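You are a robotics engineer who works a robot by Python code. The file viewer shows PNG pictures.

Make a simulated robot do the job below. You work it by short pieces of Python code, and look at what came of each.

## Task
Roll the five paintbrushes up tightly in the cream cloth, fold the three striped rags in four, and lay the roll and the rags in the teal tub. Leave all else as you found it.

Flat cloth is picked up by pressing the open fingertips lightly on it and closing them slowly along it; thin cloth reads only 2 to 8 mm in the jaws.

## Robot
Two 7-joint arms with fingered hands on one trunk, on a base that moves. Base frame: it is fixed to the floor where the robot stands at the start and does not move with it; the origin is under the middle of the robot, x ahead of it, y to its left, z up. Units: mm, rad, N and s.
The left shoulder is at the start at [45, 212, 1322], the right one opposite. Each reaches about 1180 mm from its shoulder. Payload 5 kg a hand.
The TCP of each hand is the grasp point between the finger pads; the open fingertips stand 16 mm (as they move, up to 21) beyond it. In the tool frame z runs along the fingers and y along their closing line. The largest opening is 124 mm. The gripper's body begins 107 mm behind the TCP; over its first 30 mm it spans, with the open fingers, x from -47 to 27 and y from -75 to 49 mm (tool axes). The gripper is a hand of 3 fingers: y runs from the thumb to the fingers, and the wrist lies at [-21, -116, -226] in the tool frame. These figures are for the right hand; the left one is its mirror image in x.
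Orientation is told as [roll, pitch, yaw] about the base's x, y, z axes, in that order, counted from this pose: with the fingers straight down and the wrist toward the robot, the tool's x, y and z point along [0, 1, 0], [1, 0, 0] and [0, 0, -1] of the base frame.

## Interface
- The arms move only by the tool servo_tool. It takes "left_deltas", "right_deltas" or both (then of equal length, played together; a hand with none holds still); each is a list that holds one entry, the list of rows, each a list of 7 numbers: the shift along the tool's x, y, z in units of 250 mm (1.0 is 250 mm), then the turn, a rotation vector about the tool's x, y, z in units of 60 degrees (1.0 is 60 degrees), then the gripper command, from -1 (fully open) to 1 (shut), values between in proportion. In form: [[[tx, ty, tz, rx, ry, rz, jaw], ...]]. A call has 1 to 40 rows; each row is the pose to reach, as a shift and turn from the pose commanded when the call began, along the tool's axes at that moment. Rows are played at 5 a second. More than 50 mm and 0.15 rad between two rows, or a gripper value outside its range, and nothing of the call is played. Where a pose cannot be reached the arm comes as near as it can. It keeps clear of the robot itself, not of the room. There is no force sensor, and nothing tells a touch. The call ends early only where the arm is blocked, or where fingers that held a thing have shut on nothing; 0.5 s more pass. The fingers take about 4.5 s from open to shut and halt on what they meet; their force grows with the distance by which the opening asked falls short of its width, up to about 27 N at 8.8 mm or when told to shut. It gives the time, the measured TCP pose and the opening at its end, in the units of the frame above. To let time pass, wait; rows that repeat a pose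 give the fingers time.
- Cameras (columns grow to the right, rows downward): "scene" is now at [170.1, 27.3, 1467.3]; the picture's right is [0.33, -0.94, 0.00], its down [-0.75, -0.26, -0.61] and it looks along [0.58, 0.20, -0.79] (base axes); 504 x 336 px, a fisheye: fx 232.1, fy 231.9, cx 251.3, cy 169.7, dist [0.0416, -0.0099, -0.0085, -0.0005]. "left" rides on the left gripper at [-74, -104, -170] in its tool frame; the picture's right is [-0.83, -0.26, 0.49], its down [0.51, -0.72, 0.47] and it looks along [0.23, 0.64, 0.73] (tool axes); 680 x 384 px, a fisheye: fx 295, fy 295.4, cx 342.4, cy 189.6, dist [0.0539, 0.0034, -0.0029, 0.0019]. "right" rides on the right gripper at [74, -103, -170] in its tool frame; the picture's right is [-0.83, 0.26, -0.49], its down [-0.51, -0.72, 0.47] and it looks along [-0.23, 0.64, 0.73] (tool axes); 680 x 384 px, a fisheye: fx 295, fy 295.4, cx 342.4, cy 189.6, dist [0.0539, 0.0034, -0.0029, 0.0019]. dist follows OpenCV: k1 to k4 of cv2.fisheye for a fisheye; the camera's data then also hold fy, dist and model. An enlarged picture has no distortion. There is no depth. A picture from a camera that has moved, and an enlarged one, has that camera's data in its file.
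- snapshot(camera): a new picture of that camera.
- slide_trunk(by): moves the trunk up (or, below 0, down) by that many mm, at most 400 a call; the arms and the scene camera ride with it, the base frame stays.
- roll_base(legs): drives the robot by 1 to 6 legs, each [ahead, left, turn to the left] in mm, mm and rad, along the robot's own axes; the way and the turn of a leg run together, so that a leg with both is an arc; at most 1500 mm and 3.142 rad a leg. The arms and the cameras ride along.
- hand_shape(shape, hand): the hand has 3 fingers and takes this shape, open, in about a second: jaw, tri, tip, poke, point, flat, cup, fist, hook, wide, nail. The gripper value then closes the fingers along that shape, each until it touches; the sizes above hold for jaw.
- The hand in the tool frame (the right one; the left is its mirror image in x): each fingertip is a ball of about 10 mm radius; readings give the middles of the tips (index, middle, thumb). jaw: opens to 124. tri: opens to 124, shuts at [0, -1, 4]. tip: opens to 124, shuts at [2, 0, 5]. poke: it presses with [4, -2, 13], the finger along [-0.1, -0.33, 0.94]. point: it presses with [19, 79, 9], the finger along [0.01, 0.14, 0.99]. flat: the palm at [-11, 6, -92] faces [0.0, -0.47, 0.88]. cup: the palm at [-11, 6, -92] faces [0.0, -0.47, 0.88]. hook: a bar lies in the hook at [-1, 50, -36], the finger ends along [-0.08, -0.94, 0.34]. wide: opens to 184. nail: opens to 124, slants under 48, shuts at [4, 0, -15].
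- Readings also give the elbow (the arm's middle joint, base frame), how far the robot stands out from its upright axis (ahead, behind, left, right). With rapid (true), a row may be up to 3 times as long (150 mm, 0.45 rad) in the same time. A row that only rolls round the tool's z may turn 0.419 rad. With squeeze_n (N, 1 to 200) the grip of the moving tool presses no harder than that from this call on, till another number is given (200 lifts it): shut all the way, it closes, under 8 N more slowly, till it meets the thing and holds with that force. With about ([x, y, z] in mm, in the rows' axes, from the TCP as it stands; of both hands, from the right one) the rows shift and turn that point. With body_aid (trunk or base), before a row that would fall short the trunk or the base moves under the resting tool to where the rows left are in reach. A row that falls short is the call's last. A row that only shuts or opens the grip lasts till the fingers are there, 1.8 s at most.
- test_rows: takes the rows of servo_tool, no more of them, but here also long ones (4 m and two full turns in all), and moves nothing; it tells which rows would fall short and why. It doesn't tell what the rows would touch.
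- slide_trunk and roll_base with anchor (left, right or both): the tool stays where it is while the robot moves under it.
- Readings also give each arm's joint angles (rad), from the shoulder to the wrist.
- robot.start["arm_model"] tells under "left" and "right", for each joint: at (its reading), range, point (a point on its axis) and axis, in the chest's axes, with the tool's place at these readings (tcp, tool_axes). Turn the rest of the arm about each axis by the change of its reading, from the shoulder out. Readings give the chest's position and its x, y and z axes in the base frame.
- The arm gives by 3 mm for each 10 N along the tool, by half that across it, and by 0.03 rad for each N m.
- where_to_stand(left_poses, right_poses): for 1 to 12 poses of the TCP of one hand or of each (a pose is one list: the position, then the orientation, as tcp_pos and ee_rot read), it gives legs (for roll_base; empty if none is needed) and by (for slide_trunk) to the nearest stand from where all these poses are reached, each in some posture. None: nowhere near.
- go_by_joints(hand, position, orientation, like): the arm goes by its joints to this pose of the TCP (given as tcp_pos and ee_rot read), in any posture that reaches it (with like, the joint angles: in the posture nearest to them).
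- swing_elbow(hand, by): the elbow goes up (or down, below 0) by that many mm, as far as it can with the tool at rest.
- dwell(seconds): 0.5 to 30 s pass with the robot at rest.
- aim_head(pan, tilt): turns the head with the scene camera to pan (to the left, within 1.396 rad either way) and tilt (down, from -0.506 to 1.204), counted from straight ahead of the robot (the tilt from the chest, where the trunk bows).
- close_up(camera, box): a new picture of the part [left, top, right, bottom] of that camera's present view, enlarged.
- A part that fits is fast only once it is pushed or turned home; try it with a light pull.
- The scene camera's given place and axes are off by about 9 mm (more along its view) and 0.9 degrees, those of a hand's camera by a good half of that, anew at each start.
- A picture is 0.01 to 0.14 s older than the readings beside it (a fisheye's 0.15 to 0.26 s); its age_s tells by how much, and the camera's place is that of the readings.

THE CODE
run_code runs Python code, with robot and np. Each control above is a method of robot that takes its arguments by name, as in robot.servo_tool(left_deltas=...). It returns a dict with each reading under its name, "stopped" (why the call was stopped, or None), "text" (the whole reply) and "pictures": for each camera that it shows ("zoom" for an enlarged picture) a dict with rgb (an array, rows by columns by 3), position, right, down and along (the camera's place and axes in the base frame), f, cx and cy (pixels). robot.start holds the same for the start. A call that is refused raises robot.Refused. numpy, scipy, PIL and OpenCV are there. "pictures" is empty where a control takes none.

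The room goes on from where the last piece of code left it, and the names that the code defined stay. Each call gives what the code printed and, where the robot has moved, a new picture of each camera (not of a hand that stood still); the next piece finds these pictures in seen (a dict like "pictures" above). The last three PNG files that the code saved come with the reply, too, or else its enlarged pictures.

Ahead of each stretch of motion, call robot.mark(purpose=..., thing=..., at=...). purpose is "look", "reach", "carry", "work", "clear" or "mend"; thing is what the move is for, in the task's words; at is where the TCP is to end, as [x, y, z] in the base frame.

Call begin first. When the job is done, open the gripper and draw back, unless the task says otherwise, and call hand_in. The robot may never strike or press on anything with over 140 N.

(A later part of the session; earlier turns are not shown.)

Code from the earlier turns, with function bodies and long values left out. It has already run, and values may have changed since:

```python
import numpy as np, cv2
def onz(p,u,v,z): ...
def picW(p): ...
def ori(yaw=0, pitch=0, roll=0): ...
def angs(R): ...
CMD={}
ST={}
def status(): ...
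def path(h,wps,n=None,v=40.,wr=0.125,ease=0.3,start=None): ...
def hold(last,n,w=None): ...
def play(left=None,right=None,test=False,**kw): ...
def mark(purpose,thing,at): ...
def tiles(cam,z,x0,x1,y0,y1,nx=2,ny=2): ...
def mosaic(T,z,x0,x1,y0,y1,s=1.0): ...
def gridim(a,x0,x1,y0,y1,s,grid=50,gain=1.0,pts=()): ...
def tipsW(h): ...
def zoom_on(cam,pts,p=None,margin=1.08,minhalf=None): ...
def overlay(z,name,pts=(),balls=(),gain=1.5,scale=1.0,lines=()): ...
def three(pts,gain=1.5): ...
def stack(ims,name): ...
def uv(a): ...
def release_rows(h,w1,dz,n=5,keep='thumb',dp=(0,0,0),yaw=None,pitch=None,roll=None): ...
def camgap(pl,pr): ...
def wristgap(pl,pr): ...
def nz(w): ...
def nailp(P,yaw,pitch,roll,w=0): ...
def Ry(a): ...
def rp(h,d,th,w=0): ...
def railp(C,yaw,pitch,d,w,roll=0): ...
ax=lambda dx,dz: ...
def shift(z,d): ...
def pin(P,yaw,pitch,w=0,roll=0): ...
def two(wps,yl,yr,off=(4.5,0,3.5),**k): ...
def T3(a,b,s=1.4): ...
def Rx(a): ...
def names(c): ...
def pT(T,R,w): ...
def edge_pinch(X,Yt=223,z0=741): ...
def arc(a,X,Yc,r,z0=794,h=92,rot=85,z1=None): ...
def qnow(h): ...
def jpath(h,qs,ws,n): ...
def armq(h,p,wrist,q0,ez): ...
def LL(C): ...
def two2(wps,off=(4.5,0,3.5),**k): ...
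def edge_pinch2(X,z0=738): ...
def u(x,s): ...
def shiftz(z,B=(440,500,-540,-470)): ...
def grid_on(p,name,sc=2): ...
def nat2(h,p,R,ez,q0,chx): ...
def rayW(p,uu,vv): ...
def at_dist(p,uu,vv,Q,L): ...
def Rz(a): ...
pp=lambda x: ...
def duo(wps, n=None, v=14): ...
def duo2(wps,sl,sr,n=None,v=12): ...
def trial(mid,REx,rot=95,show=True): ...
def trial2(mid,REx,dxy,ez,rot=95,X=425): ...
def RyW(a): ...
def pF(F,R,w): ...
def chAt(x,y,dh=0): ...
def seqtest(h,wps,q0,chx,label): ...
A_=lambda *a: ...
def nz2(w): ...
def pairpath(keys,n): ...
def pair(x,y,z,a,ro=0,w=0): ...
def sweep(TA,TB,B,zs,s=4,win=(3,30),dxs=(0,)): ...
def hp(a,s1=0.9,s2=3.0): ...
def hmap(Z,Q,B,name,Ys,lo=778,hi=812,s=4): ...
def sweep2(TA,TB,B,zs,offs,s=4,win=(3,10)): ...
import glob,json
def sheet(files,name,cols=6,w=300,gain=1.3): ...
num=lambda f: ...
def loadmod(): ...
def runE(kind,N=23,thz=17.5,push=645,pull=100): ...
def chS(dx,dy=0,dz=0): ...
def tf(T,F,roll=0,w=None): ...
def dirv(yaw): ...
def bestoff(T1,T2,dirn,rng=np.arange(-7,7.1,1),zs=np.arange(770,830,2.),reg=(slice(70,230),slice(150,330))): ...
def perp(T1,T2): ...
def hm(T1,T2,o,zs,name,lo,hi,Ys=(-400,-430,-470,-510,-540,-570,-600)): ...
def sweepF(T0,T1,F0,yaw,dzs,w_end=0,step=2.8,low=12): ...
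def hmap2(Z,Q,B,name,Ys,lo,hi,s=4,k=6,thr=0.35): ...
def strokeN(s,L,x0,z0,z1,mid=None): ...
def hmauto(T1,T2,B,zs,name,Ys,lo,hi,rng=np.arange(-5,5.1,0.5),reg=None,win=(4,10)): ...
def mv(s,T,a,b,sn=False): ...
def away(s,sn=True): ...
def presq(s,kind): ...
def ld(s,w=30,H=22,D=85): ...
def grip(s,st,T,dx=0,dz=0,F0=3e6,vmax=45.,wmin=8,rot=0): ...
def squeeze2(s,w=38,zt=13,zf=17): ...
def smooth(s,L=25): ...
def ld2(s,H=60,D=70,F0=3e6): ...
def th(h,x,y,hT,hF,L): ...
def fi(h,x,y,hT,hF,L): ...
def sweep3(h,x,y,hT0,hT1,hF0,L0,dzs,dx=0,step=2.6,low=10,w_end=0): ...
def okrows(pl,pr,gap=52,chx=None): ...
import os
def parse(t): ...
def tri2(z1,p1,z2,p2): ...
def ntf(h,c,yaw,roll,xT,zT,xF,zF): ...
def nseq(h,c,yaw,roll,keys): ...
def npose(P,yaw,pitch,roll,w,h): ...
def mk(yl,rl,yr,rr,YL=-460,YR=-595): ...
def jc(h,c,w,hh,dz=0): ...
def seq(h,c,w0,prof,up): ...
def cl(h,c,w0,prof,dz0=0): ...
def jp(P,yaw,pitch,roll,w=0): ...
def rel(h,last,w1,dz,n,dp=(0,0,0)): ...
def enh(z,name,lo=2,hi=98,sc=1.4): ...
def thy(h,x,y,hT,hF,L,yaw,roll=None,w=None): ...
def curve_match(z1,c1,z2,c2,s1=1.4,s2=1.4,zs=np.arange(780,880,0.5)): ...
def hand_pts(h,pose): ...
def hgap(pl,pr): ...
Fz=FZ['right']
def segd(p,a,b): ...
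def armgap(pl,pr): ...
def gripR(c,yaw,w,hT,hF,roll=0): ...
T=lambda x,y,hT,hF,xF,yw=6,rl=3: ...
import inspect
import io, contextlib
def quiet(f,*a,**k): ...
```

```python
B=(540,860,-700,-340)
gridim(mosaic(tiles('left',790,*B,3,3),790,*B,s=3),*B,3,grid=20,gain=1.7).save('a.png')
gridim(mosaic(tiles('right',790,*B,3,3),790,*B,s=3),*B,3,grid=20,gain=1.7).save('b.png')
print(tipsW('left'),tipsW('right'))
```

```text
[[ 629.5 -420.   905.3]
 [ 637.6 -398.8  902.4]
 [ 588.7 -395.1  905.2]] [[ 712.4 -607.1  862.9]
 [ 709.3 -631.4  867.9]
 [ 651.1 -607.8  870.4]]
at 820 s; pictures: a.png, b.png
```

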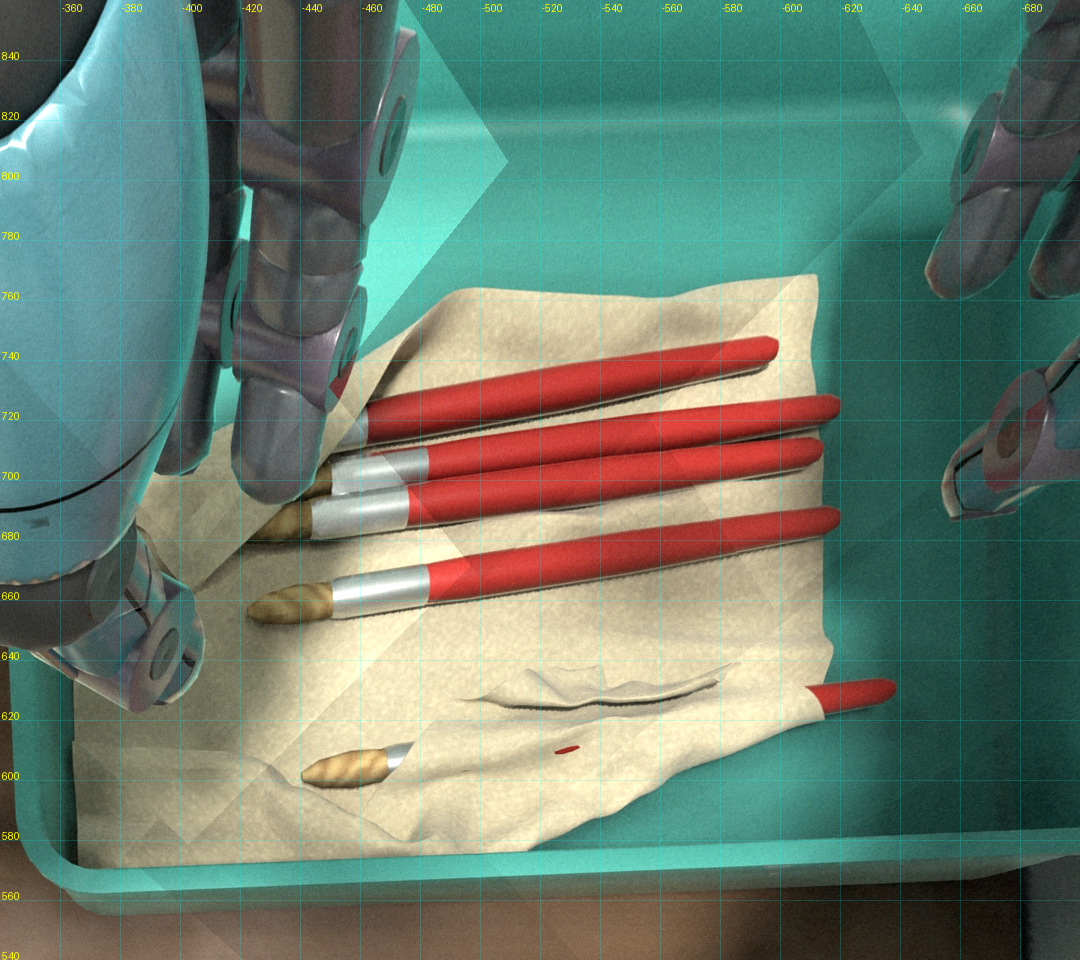

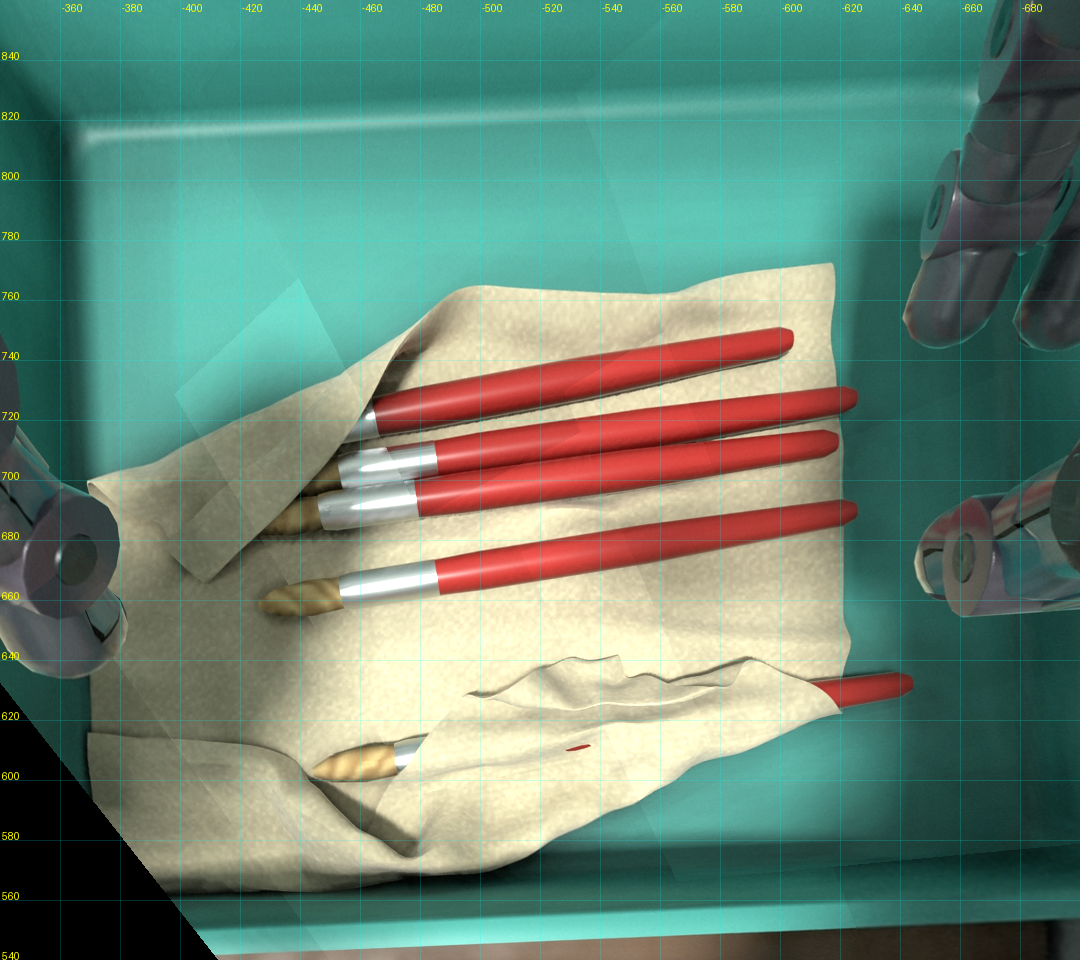

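```python
def balls(h,pose):
    p,R,w=pose
    # approximate ball centres from the present offsets
    m=1 if h=='right' else -1
    z=4.4+3.0*np.sin(np.pi*np.clip(w,0,124)/124)
    return np.array([p+R@np.array(v) for v in ([9*m,w/2+10,z],[-16*m,w/2+10.5,z],[0,-w/2-10.5,z-1])])
for h in ('left','right'):
    print(h,np.round(balls(h,CMD[h])-tipsW(h),1).tolist())
a=thy('right',635,-652,45,63,50,14,roll=-24)
b=thy('right',634,-657,13,31,50,14,roll=-27)
c=thy('right',629,-622,13.5,31.5,50,14,roll=-24)
pr=path('right',[a,b],n=9)
pr+=path('right',[c],n=6,start=pr[-1])
print(okrows(None,pr,gap=47))
for q in (a,b,c): print(np.round(q[0]),np.round(angs(q[1])),np.round(balls('right',q)).tolist())
```

```text
left [[-1.6, -2.1, -0.7], [0.0, -0.6, -1.7], [-0.5, -1.3, -1.0]]
right [[0.1, -0.7, -1.1], [0.6, -0.9, -1.8], [0.6, -0.3, -1.8]]
right err 0.0 margin [1.67, 1.19, 2.45, 0.67, 2.08, 0.56, 2.64] elbowY -567.0 wristY -617.0 max dw 1.1
False
[ 658. -645.  844.] [ 14. -20. -24.] [[684.0, -632.0, 844.0], [686.0, -655.0, 853.0], [635.0, -653.0, 830.0]]
[ 656. -649.  812.] [ 14. -20. -27.] [[683.0, -638.0, 811.0], [685.0, -660.0, 822.0], [634.0, -658.0, 798.0]]
[ 652. -615.  812.] [ 14. -20. -24.] [[678.0, -602.0, 812.0], [680.0, -625.0, 822.0], [629.0, -623.0, 798.0]]
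at 820 s; pictures: none, as the robot has not moved
```

```python
def balls(h,pose):
    p,R,w=pose
    m=1 if h=='right' else -1
    z=4.4+1.5*np.sin(np.pi*np.clip(w,0,124)/124)
    return np.array([p+R@np.array(v) for v in ([9*m,w/2+10,z],[-16*m,w/2+10.5,z],[0,-w/2-10.5,z-1])])
a=thy('right',635,-651,45,63,50,13,roll=-27)
b=thy('right',634,-656,13,31,50,13,roll=-28)
c=thy('right',629,-621,13.5,31.5,50,13,roll=-26)
pr=path('right',[a,b],n=9)
pr+=path('right',[c],n=6,start=pr[-1])
if okrows(None,pr,gap=47):
    mark('mend','fifth paintbrush',c[0])
    play(None,pr)
    status(); print(tipsW('right'))
    three([(580,-400,790),(700,-400,790),(580,-660,790),(700,-660,790)])
```

```text
right err 0.2 margin [1.67, 1.19, 2.45, 0.66, 2.19, 0.56, 2.7] elbowY -567.0 wristY -604.0 max dw 1.1
left W [ 610.4 -403.8  909.3] ypr [-22.1   0.   -9.1] w 25.3 | cmd-meas [-0.2 -0.6  0. ] [ 0.1 -0.   0.1] elbow [ 564.  128. 1060.] q [1.74, 0.05, -1.4, 1.67, 0.64, -1.47, 1.38]
right W [ 651.9 -614.   813.5] ypr [ 13.  -19.5 -26.3] w 32.4 | cmd-meas [-0.3  0.2 -1.3] [ 0.3 -0.2  0.1] elbow [  27. -543.  881.] q [0.52, 0.79, 0.07, 1.86, 0.61, -0.78, -0.26]
t 822.9 stopped None trunk [-409.0, 155.0]
[[ 677.3 -602.4  814.2]
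 [ 680.  -624.3  825. ]
 [ 628.9 -621.   800.7]]
at 823 s; pictures: scene, right, a.png, b.png, c.png
```

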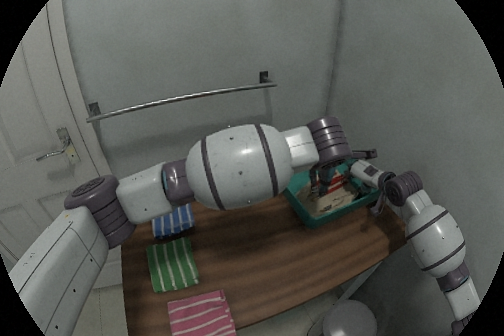

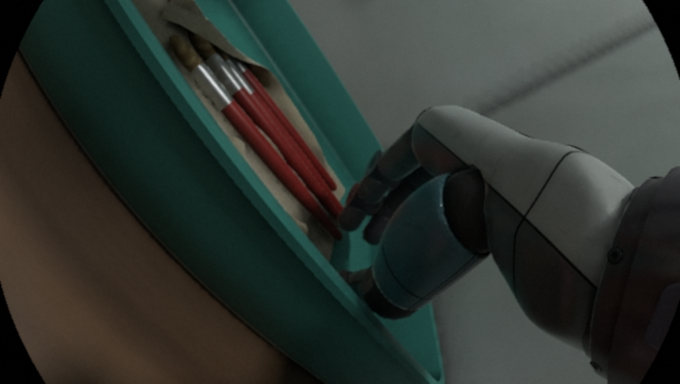

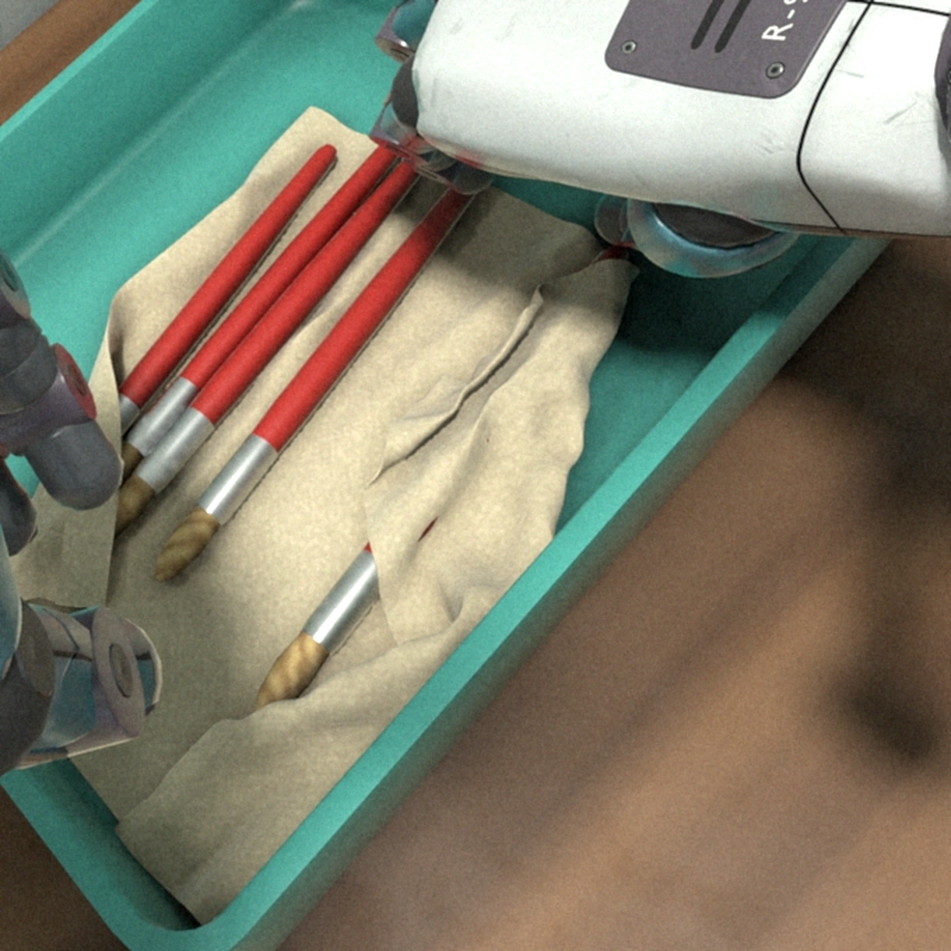

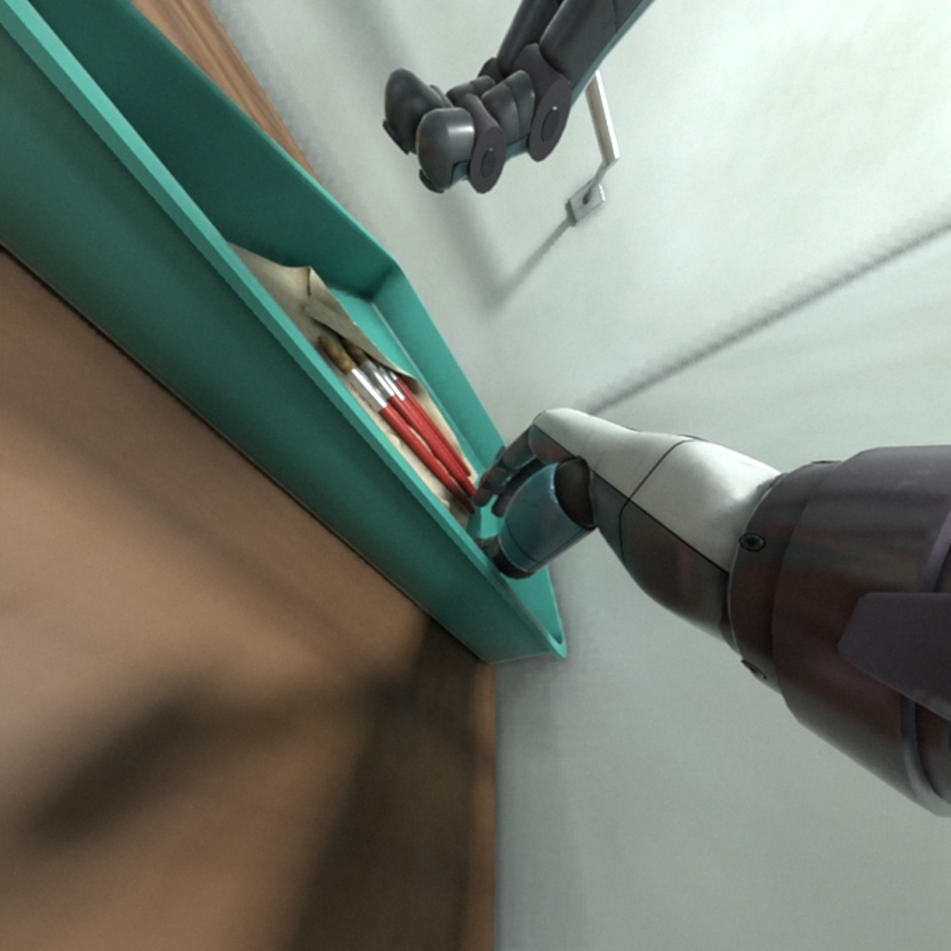

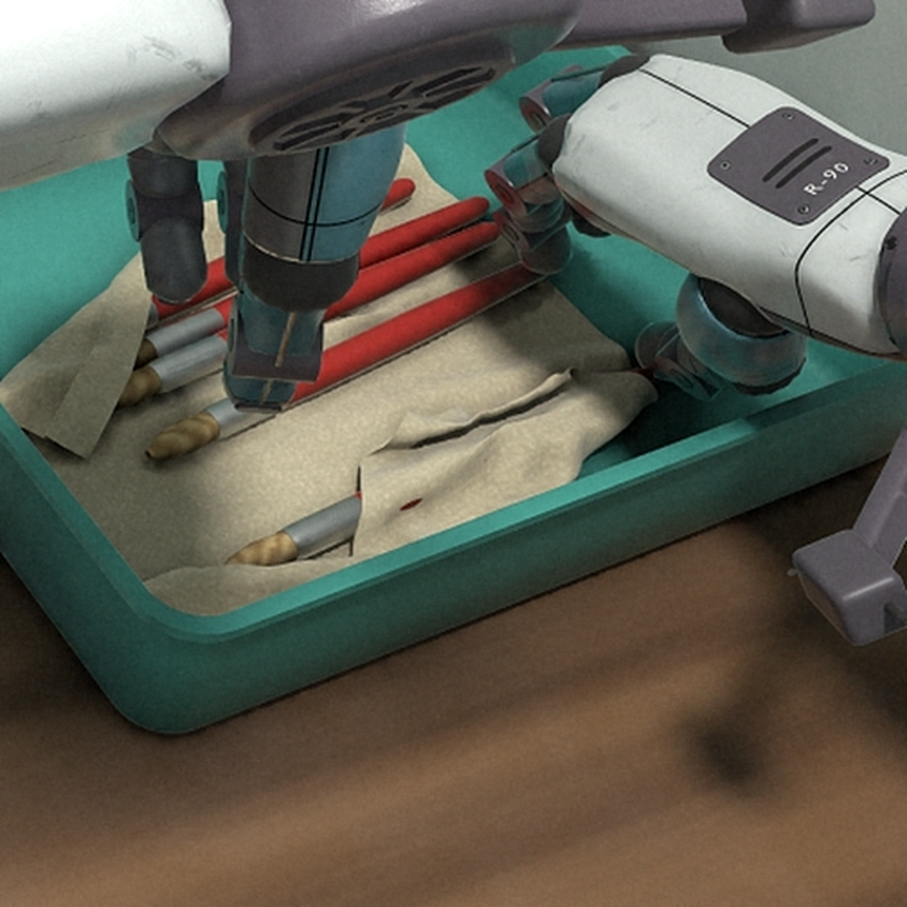

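```python
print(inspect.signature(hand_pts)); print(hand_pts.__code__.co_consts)
B=(540,700,-560,-360)
gridim(mosaic(tiles('left',795,*B,2,2),795,*B,s=5),*B,5,grid=10,gain=1.7).save('a.png')
tl=tipsW('left'); pL_,RL_0,_=CMD['left']
zr=zoom_on('right',[pL_+RL_0@np.array(v) for v in ([0,-90,-130],[0,60,-130],[0,-90,20],[0,60,20])])
lines=[]
for yy in range(-80,61,20): lines.append([pL_+RL_0@np.array([0,yy,zz]) for zz in (-140,20)])
for zz in range(-140,21,20): lines.append([pL_+RL_0@np.array([0,yy,zz]) for yy in (-80,60)])
overlay(zr,'b.png',lines=lines,gain=1.6,scale=1.4)
print(np.round(zr['position']) if 'position' in zr else zr.keys())
```

```text
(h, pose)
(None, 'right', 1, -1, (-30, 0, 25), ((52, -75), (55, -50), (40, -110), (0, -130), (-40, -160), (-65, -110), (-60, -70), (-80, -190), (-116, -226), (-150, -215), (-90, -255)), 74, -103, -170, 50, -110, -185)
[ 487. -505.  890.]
at 823 s; pictures: a.png, b.png
```

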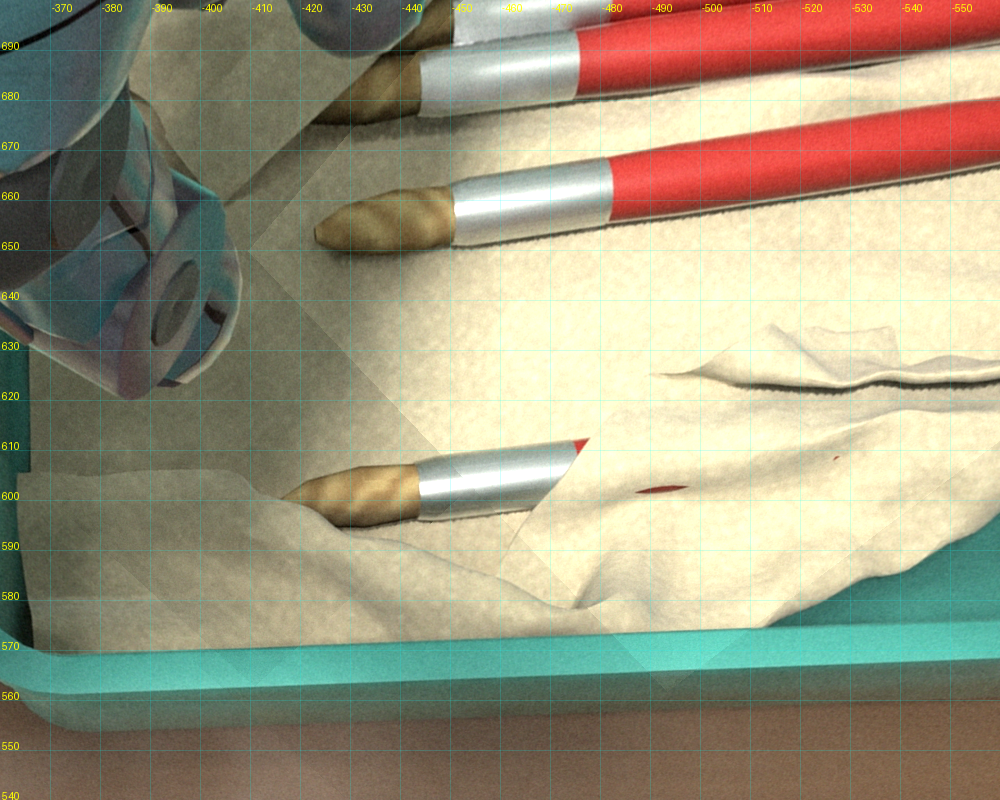

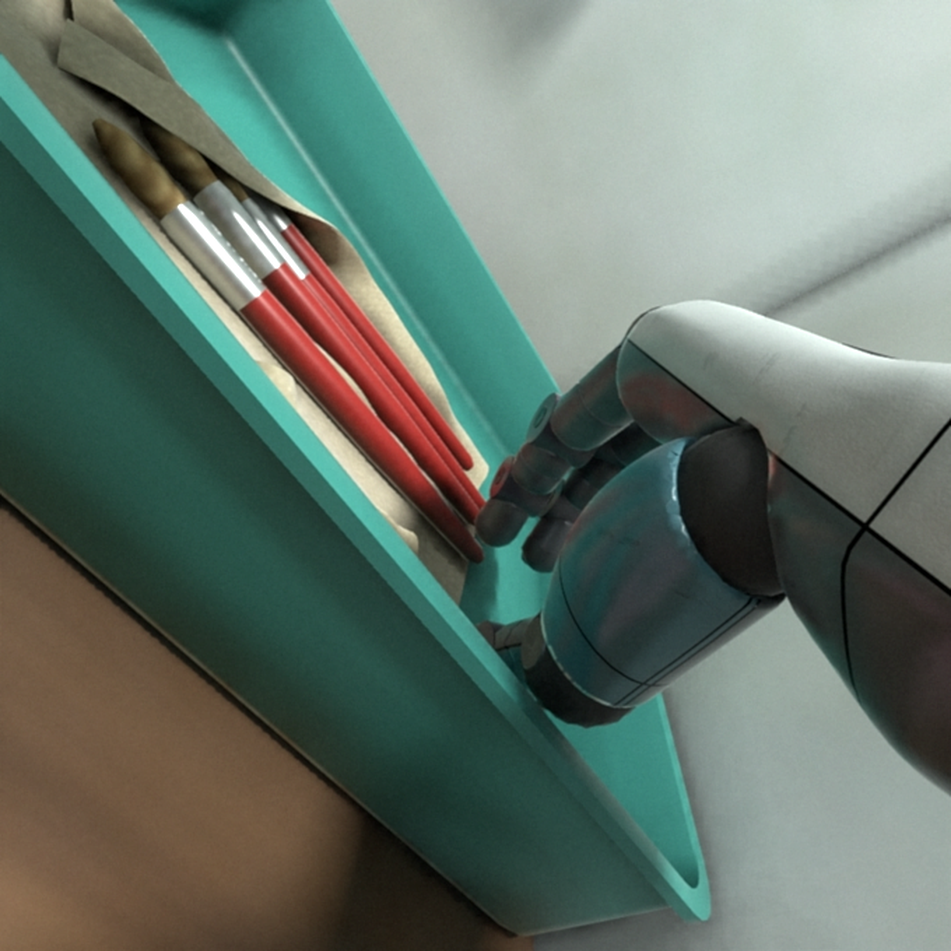

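```python
lA=thy('left',588,-450,62,55,46,2,roll=-3)
lB=thy('left',585,-455,21,15,46,5,roll=-1)
lC=thy('left',597,-455,16.5,14.5,34,4,roll=0)
lF=jp((588,-455,783.3+58),3,12,-7,12)
for cand in [((625,-608,Fz+135),(-6,-25,-6)),((610,-608,Fz+135),(-6,-32,-6)),((640,-610,Fz+130),(-6,-20,-6))]:
    rW=jp(cand[0],*cand[1],40)
    rU=(CMD['right'][0]+np.array([3,-4,35]),ori(9,-20,-21),34)
    pr=path('right',[rU,rW],n=9)
    pl=hold(tuple(CMD['left']),3); pl+=path('left',[lA,lB],n=10)
    pl+=path('left',[lC],n=4,start=pl[-1]); pl+=path('left',[lF],n=6,start=pl[-1])
    print(cand,okrows(pl,pr,gap=47),hgap(pl,pr),armgap(pl,pr))
```

```text
left err 0.1 margin [1.23, 0.17, 1.07, 0.84, 2.21, 0.32, 1.31] elbowY 4.0 wristY -440.0 max dw 3.7
right err 0.3 margin [1.68, 1.17, 2.28, 0.51, 2.16, 0.98, 2.75] elbowY -551.0 wristY -589.0 max dw 1.1
camgap 57
((625, -608, 921.0), (-6, -25, -6)) True 13 136
left err 0.1 margin [1.23, 0.17, 1.07, 0.84, 2.21, 0.32, 1.31] elbowY 4.0 wristY -440.0 max dw 3.7
right err 0.2 margin [1.59, 1.11, 2.2, 0.46, 2.16, 1.12, 2.76] elbowY -550.0 wristY -589.0 max dw 1.0
camgap 84
((610, -608, 921.0), (-6, -32, -6)) True 37 156
left err 0.1 margin [1.23, 0.17, 1.07, 0.84, 2.21, 0.32, 1.31] elbowY 4.0 wristY -440.0 max dw 3.7
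right err 0.3 margin [1.68, 1.2, 2.36, 0.56, 2.15, 0.89, 2.75] elbowY -553.0 wristY -589.0 max dw 1.1
camgap 31
((640, -610, 916.0), (-6, -20, -6)) False 20 122
at 823 s; pictures: none, as the robot has not moved
```

```python
res=[]
for lpit in (0,10,20,30,38):
  for lrol in (-6,-12):
    for rpit in (-35,-25,-10,5,20):
      for ryaw in (-8,0,6):
        L_=jp((588,-450,783.3+60),2,lpit,lrol,12)
        R_=jp((592,-592,Fz+60+142*np.sin(np.radians(-lrol))),ryaw,rpit,-7,16)
        res.append((hgap([L_],[R_]),lpit,lrol,rpit,ryaw))
res.sort(reverse=True); print(res[:25])
for cand in [((590,-612,Fz+125),(-6,-35,-4)),((580,-612,Fz+135),(-6,-35,-4)),((600,-612,Fz+150),(-8,-35,-4)),((690,-615,Fz+130),(-8,-10,-6)),((720,-615,Fz+130),(-8,-5,-6))]:
    rW=jp(cand[0],*cand[1],40)
    print(cand,[hgap([q],[rW]) for q in (lA,lB,lC,jp((595,-452,783.3+45),2,15,-8,12),jp((588,-450,783.3+60),2,25,-10,12))])
```

```text
[(103, 30, -12, -35, 6), (102, 38, -12, -35, 6), (102, 38, -12, -35, 0), (102, 38, -12, -35, -8), (101, 38, -12, -25, 6), (100, 38, -12, -25, 0), (100, 30, -12, -35, 0), (97, 38, -12, -25, -8), (96, 30, -12, -35, -8), (95, 30, -12, -25, 6), (95, 20, -12, -35, 6), (94, 10, -12, -35, 6), (93, 38, -6, -25, 0), (93, 38, -12, -10, 0), (93, 38, -12, -10, -8), (93, 30, -12, -25, 0), (93, 20, -12, -25, 6), (92, 38, -6, -25, -8), (92, 38, -6, -35, 6), (92, 38, -12, -10, 6), (92, 30, -6, -35, 6), (92, 30, -6, -35, 0), (92, 30, -12, -25, -8), (92, 20, -12, -35, 0), (91, 38, -6, -25, 6)]
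((590, -612, 911.0), (-6, -35, -4)) [59, 53, 55, 73, 88]
((580, -612, 921.0), (-6, -35, -4)) [61, 63, 61, 74, 88]
((600, -612, 936.0), (-8, -35, -4)) [53, 52, 42, 68, 82]
((690, -615, 916.0), (-8, -10, -6)) [44, 35, 39, 42, 15]
((720, -615, 916.0), (-8, -5, -6)) [74, 69, 80, 82, 49]
at 823 s; pictures: none, as the robot has not moved
```

```python
rW=jp((585,-612,Fz+130),-6,-35,-4,40)
rU=(CMD['right'][0]+np.array([0,-4,42]),ori(9,-22,-21),34)
pr=path('right',[rU,rW],n=9)
pl=hold(tuple(CMD['left']),4); pl+=path('left',[lA,lB],n=10)
g=hgap(pl,pr); ag=armgap(pl,pr); print(g,ag)
if okrows(pl,pr,gap=47) and g>44 and ag>95:
    mark('mend','fifth paintbrush',lB[0])
    play(pl,hold(pr[-1],0) and pr or pr+hold(pr[-1],len(pl)-len(pr)))
    status(); print(tipsW('left'))
    three([(570,-410,790),(660,-410,790),(570,-520,790),(660,-520,790)])
```

```text
54 191
left err 0.1 margin [1.23, 0.18, 1.11, 0.84, 2.21, 0.32, 1.33] elbowY 8.0 wristY -435.0 max dw 0.1
right err 0.2 margin [1.49, 1.1, 2.13, 0.45, 2.07, 1.17, 2.76] elbowY -549.0 wristY -595.0 max dw 1.1
camgap 123
STOPPED stopped in row 8 (right hand): the arm was blocked; the commanded pose is now the measured one time: 825.5
left_tcp_pos: [951.2, 317.8, 907.3]
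left_ee_rot: [-0.148, 0.028, 1.511]
left_grip_width: 25.5
left_shape: jaw
left_fingertips: [[-7.4, 23.4, 5.3], [15.5, 22.9, 4.6], [0.3, -23.8, 4.2]]
left_joint angles: [1.752, 0.012, -1.4, 1.632, 0.661, -1.503, 1.422]
left_elbow: [460.0, 131.1, 1063.9]
right_tcp_pos: [1143.9, 392.8, 897.8]
right_ee_rot: [-0.232, -0.511, 1.88]
right_grip_width: 39.3
right_shape: jaw
right_fingertips: [[8.9, 28.5, 4.4], [-15.9, 28.8, 5.1], [0.0, -30.4, 3.5]]
right_joint angles: [0.456, 0.822, 0.244, 1.963, 0.726, -0.787, -0.049]
right_elbow: [1250.0, -230.0, 892.2]
left joints allow a turn about the tool's z of: [3.316, -1.92]
right joints allow a turn about the 
left W [ 610.3 -411.6  907.3] ypr [-19.    1.6  -8.5] w 25.5 | cmd-meas [0. 0. 0.] [0. 0. 0.] elbow [ 563.  112. 1064.] q [1.75, 0.01, -1.4, 1.63, 0.66, -1.5, 1.42]
right W [ 630.7 -617.4  897.8] ypr [  2.1 -29.3 -13.3] w 39.3 | cmd-meas [0. 0. 0.] [0. 0. 0.] elbow [   2. -552.  892.] q [0.46, 0.82, 0.24, 1.96, 0.73, -0.79, -0.05]
t 825.5 stopped stopped in row 8 (right hand): the arm was blocked; the commanded pose is now the measured one trunk [-407.0, 156.0]
[[ 629.7 -426.9  902.5]
 [ 636.5 -405.2  899.8]
 [ 587.6 -404.1  903.8]]
at 825 s; pictures: scene, right, left, a.png, b.png, c.png
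```

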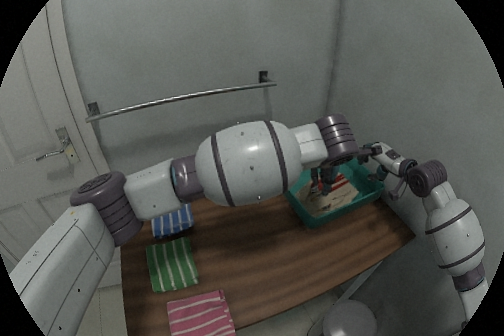

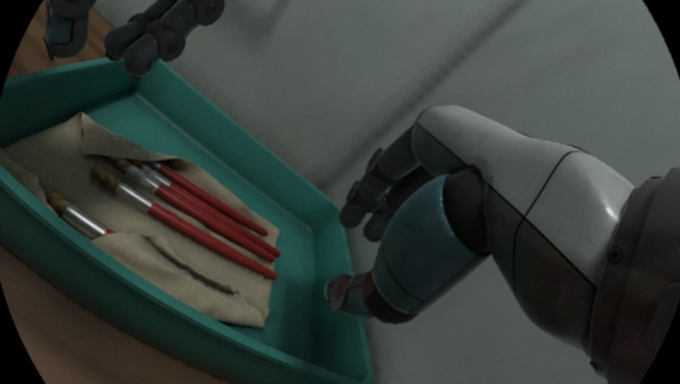

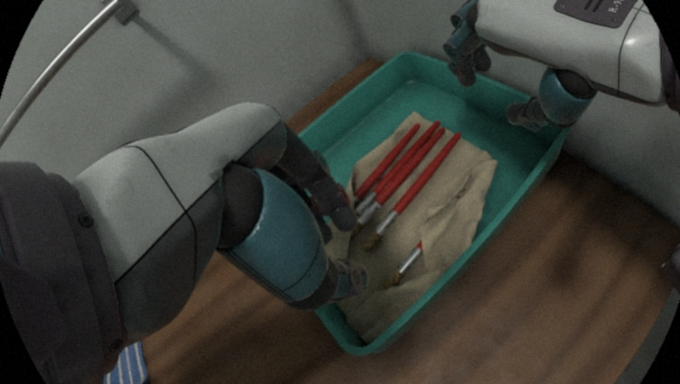

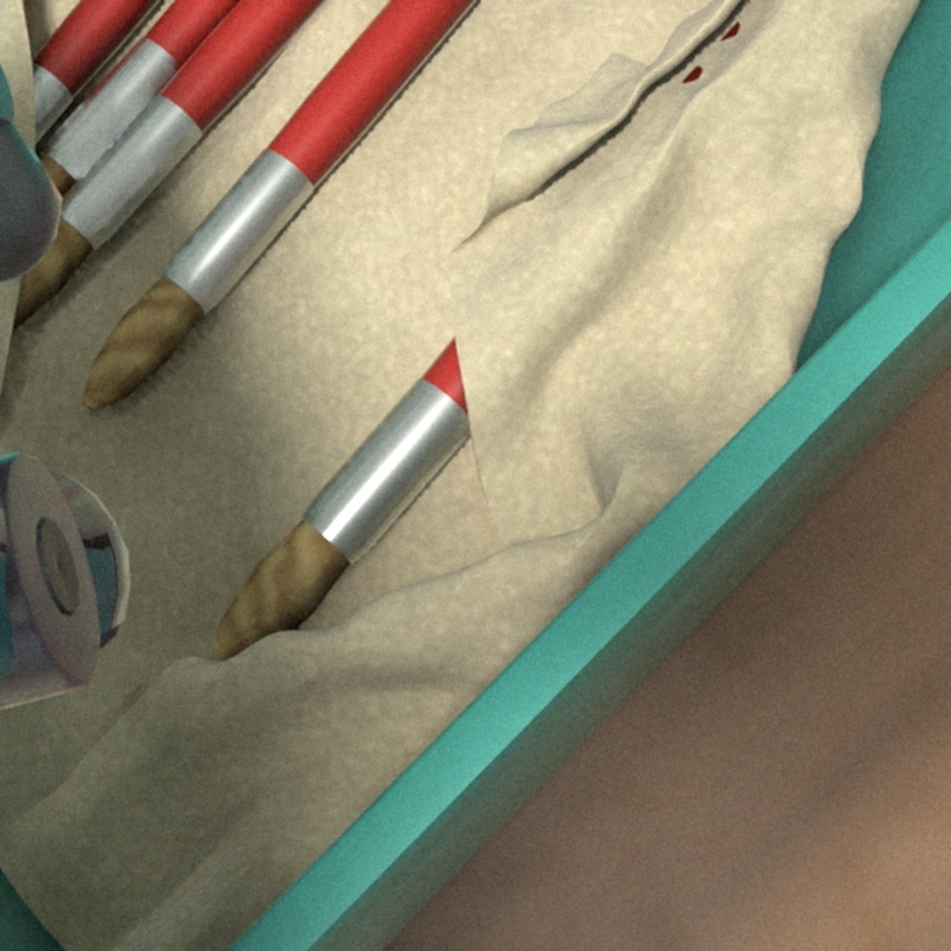

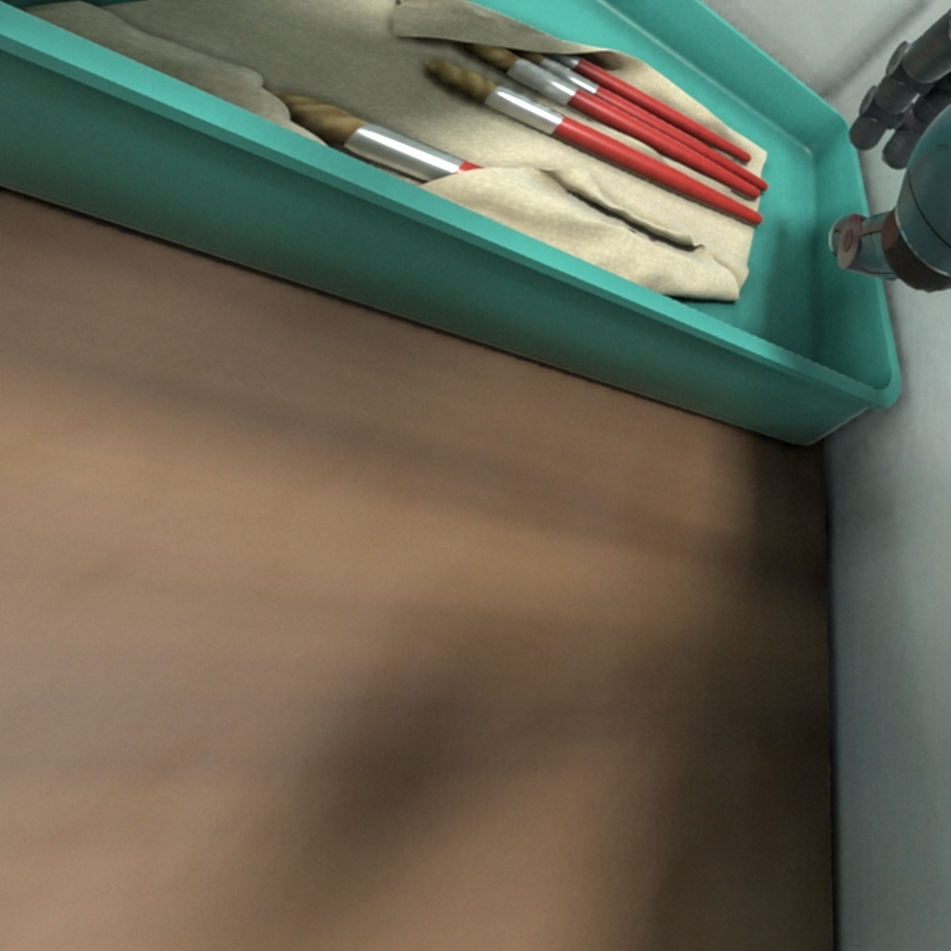

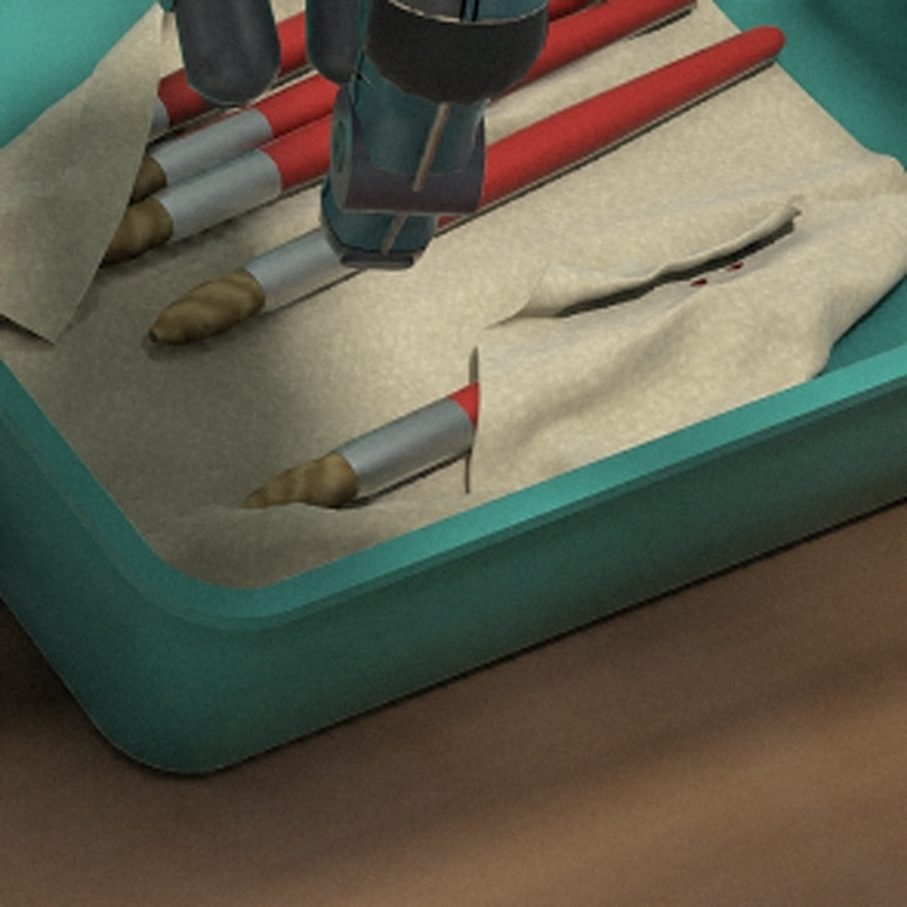

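View /workdir/runs/start0/start_scene.png

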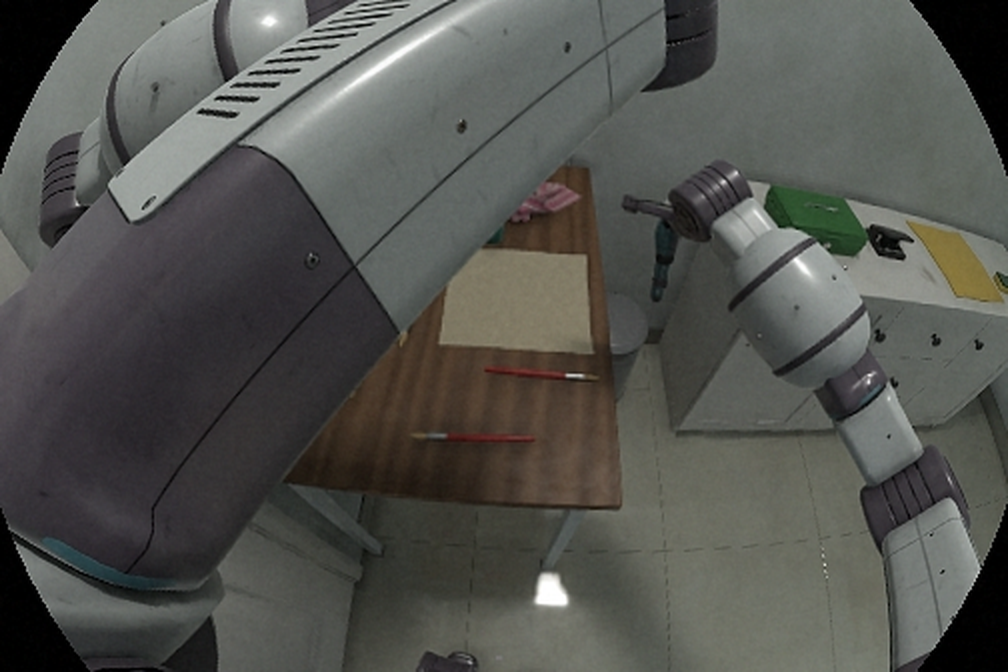

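View /workdir/runs/start0/start_right.png

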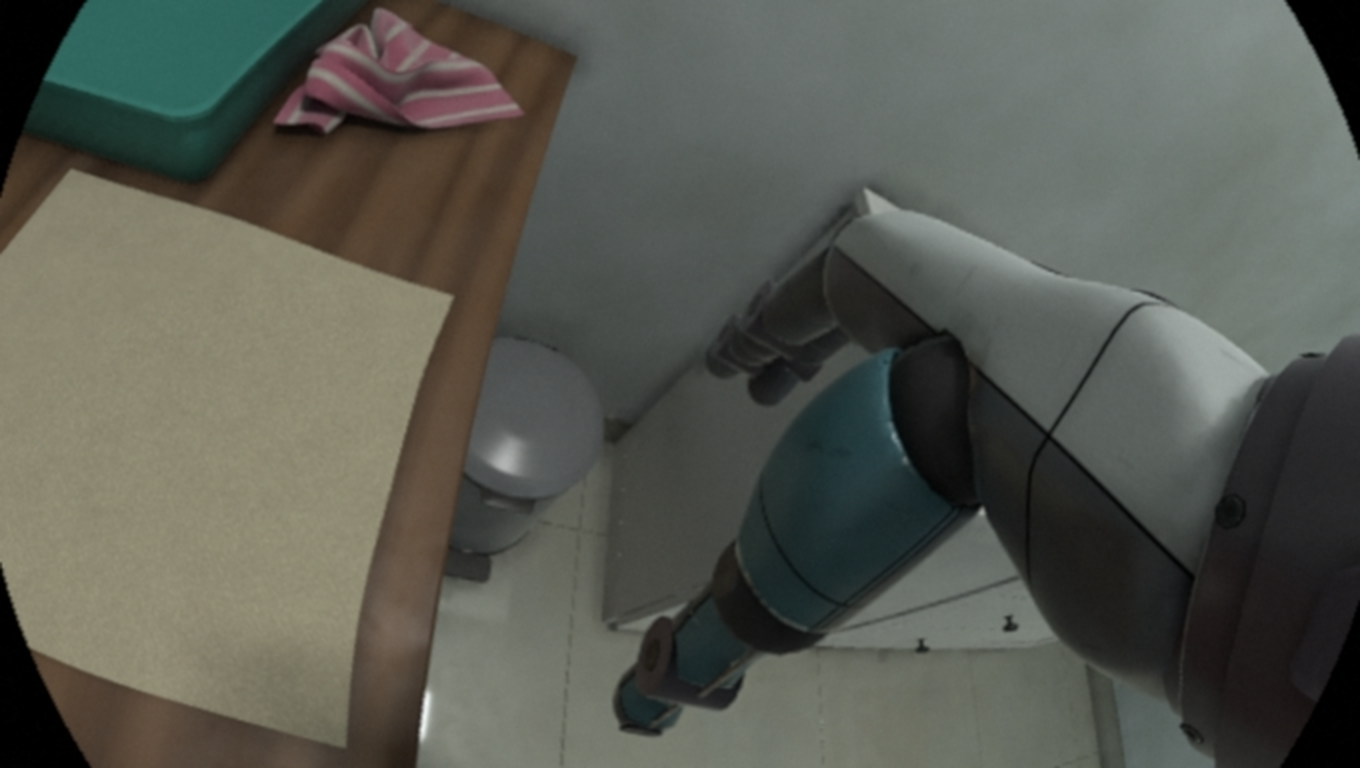

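```python
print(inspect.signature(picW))
p0s=picW(robot.start['pictures']['scene'])
print({k:(np.round(v,2) if k!='rgb' and not isinstance(v,str) else None) for k,v in p0s.items()})
for nm,(uu,vv),zs_ in [('cab floor corner',(675/2,431/2),[0]),('cab back floor',(660/2,340/2),[0]),('cab top back-left',(752/2,182/2),[750,800,850]),('box a',(770/2,188/2),[850,880,910]),('box b',(845/2,196/2),[850,880,910]),('box c',(866/2,238/2),[850,880,910]),('box bottom front right',(860/2,255/2),[750,800,850]),('cab front top',(900/2,300/2),[750,800,850])]:
    print(nm,[np.round(onz(p0s,uu,vv,z_)).tolist() for z_ in zs_])
print(ST['head pan, tilt'])
import glob as gb_
L=[]
for f in sorted(gb_.glob('pics/*_zoom.json'),key=lambda s:int(s.split('/')[1].split('_')[0]))[:40]:
    d=json.load(open(f)); L.append((f,{k:d[k] for k in d if k in('position','along','f')}))
for l in L[:40]: print(l)
```

```text
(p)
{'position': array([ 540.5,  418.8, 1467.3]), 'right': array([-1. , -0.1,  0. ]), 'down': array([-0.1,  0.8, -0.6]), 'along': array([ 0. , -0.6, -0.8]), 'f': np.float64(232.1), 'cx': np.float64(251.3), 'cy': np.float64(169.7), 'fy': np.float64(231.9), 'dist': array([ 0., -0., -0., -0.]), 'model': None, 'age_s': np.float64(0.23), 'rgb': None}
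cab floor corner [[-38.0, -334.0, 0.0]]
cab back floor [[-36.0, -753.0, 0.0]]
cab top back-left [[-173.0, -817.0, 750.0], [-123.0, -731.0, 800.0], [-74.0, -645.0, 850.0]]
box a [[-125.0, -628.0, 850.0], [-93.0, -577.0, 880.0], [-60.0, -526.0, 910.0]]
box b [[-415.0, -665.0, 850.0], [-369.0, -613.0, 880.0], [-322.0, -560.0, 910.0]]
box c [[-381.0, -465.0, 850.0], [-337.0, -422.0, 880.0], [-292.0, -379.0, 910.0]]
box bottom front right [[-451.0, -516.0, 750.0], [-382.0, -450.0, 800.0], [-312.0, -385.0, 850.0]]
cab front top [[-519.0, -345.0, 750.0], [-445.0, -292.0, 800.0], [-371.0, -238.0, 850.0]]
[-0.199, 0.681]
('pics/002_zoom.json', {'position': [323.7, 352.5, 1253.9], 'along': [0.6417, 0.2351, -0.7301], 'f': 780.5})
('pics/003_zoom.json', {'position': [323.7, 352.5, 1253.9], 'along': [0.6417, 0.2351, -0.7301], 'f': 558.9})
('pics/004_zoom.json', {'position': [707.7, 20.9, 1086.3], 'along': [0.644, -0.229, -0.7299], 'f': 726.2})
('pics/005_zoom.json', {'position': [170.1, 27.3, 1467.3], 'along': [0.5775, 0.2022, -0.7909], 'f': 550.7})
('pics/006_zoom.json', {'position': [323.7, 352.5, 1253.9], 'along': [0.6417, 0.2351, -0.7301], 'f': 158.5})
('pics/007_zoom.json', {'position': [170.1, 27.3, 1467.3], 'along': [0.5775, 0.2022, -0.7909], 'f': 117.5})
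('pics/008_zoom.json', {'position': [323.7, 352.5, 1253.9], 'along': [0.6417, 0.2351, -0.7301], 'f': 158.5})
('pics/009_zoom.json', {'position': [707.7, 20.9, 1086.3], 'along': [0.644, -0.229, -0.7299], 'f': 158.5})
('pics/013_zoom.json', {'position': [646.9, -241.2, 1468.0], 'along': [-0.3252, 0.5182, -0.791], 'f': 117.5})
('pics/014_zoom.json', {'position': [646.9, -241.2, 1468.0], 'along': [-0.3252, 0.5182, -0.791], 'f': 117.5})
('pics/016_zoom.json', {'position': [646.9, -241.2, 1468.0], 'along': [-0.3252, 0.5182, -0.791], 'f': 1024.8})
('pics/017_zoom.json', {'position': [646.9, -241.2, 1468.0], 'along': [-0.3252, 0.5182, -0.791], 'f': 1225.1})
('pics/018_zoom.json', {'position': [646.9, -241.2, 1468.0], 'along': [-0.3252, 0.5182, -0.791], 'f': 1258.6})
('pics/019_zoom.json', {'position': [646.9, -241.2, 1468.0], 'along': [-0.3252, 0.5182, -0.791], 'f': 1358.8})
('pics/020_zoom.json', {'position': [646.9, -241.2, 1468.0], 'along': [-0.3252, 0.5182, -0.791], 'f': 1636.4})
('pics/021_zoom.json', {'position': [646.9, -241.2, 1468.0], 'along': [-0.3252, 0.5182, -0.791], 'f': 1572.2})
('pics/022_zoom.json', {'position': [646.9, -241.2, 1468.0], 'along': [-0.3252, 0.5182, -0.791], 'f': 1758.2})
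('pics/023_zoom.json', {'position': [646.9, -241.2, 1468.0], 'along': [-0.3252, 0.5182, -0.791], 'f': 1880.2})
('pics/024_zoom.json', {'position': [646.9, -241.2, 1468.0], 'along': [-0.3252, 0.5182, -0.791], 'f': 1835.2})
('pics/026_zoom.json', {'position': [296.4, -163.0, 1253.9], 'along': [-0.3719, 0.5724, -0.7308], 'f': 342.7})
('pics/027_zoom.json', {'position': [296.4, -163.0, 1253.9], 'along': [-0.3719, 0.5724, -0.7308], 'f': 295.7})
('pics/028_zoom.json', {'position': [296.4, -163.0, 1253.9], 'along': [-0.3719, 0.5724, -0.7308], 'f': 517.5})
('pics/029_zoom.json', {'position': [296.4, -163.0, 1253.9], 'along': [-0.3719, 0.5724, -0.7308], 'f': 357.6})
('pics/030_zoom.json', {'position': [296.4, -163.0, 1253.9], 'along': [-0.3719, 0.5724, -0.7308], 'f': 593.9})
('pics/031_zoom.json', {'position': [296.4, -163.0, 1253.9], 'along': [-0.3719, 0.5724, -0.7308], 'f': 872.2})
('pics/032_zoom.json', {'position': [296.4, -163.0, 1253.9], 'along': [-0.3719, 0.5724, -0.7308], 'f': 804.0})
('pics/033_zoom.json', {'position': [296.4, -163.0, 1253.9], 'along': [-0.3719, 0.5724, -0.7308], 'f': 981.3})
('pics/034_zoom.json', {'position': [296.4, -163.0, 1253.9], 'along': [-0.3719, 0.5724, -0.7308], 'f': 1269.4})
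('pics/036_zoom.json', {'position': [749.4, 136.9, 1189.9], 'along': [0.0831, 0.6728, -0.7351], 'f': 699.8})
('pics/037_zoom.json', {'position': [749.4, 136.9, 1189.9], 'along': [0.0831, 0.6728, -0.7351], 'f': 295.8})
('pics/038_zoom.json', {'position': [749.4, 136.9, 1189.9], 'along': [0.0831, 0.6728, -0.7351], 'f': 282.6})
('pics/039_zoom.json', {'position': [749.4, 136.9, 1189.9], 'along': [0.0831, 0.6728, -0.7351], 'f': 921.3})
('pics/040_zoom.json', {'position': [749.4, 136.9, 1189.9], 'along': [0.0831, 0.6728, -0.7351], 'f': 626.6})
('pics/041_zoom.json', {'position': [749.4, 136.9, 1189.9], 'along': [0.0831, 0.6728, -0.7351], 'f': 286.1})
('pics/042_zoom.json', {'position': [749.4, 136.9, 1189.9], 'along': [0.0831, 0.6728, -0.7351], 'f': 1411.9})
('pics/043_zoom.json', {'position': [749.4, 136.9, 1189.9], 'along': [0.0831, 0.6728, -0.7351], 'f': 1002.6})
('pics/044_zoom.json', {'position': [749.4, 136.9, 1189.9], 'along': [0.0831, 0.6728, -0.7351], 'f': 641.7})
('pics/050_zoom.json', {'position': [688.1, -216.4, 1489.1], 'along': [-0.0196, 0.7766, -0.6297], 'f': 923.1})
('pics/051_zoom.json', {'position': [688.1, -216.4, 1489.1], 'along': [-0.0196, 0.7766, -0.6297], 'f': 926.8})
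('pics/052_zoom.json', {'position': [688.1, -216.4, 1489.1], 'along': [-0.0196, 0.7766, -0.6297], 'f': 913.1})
at 825 s; pictures: none, as the robot has not moved
```

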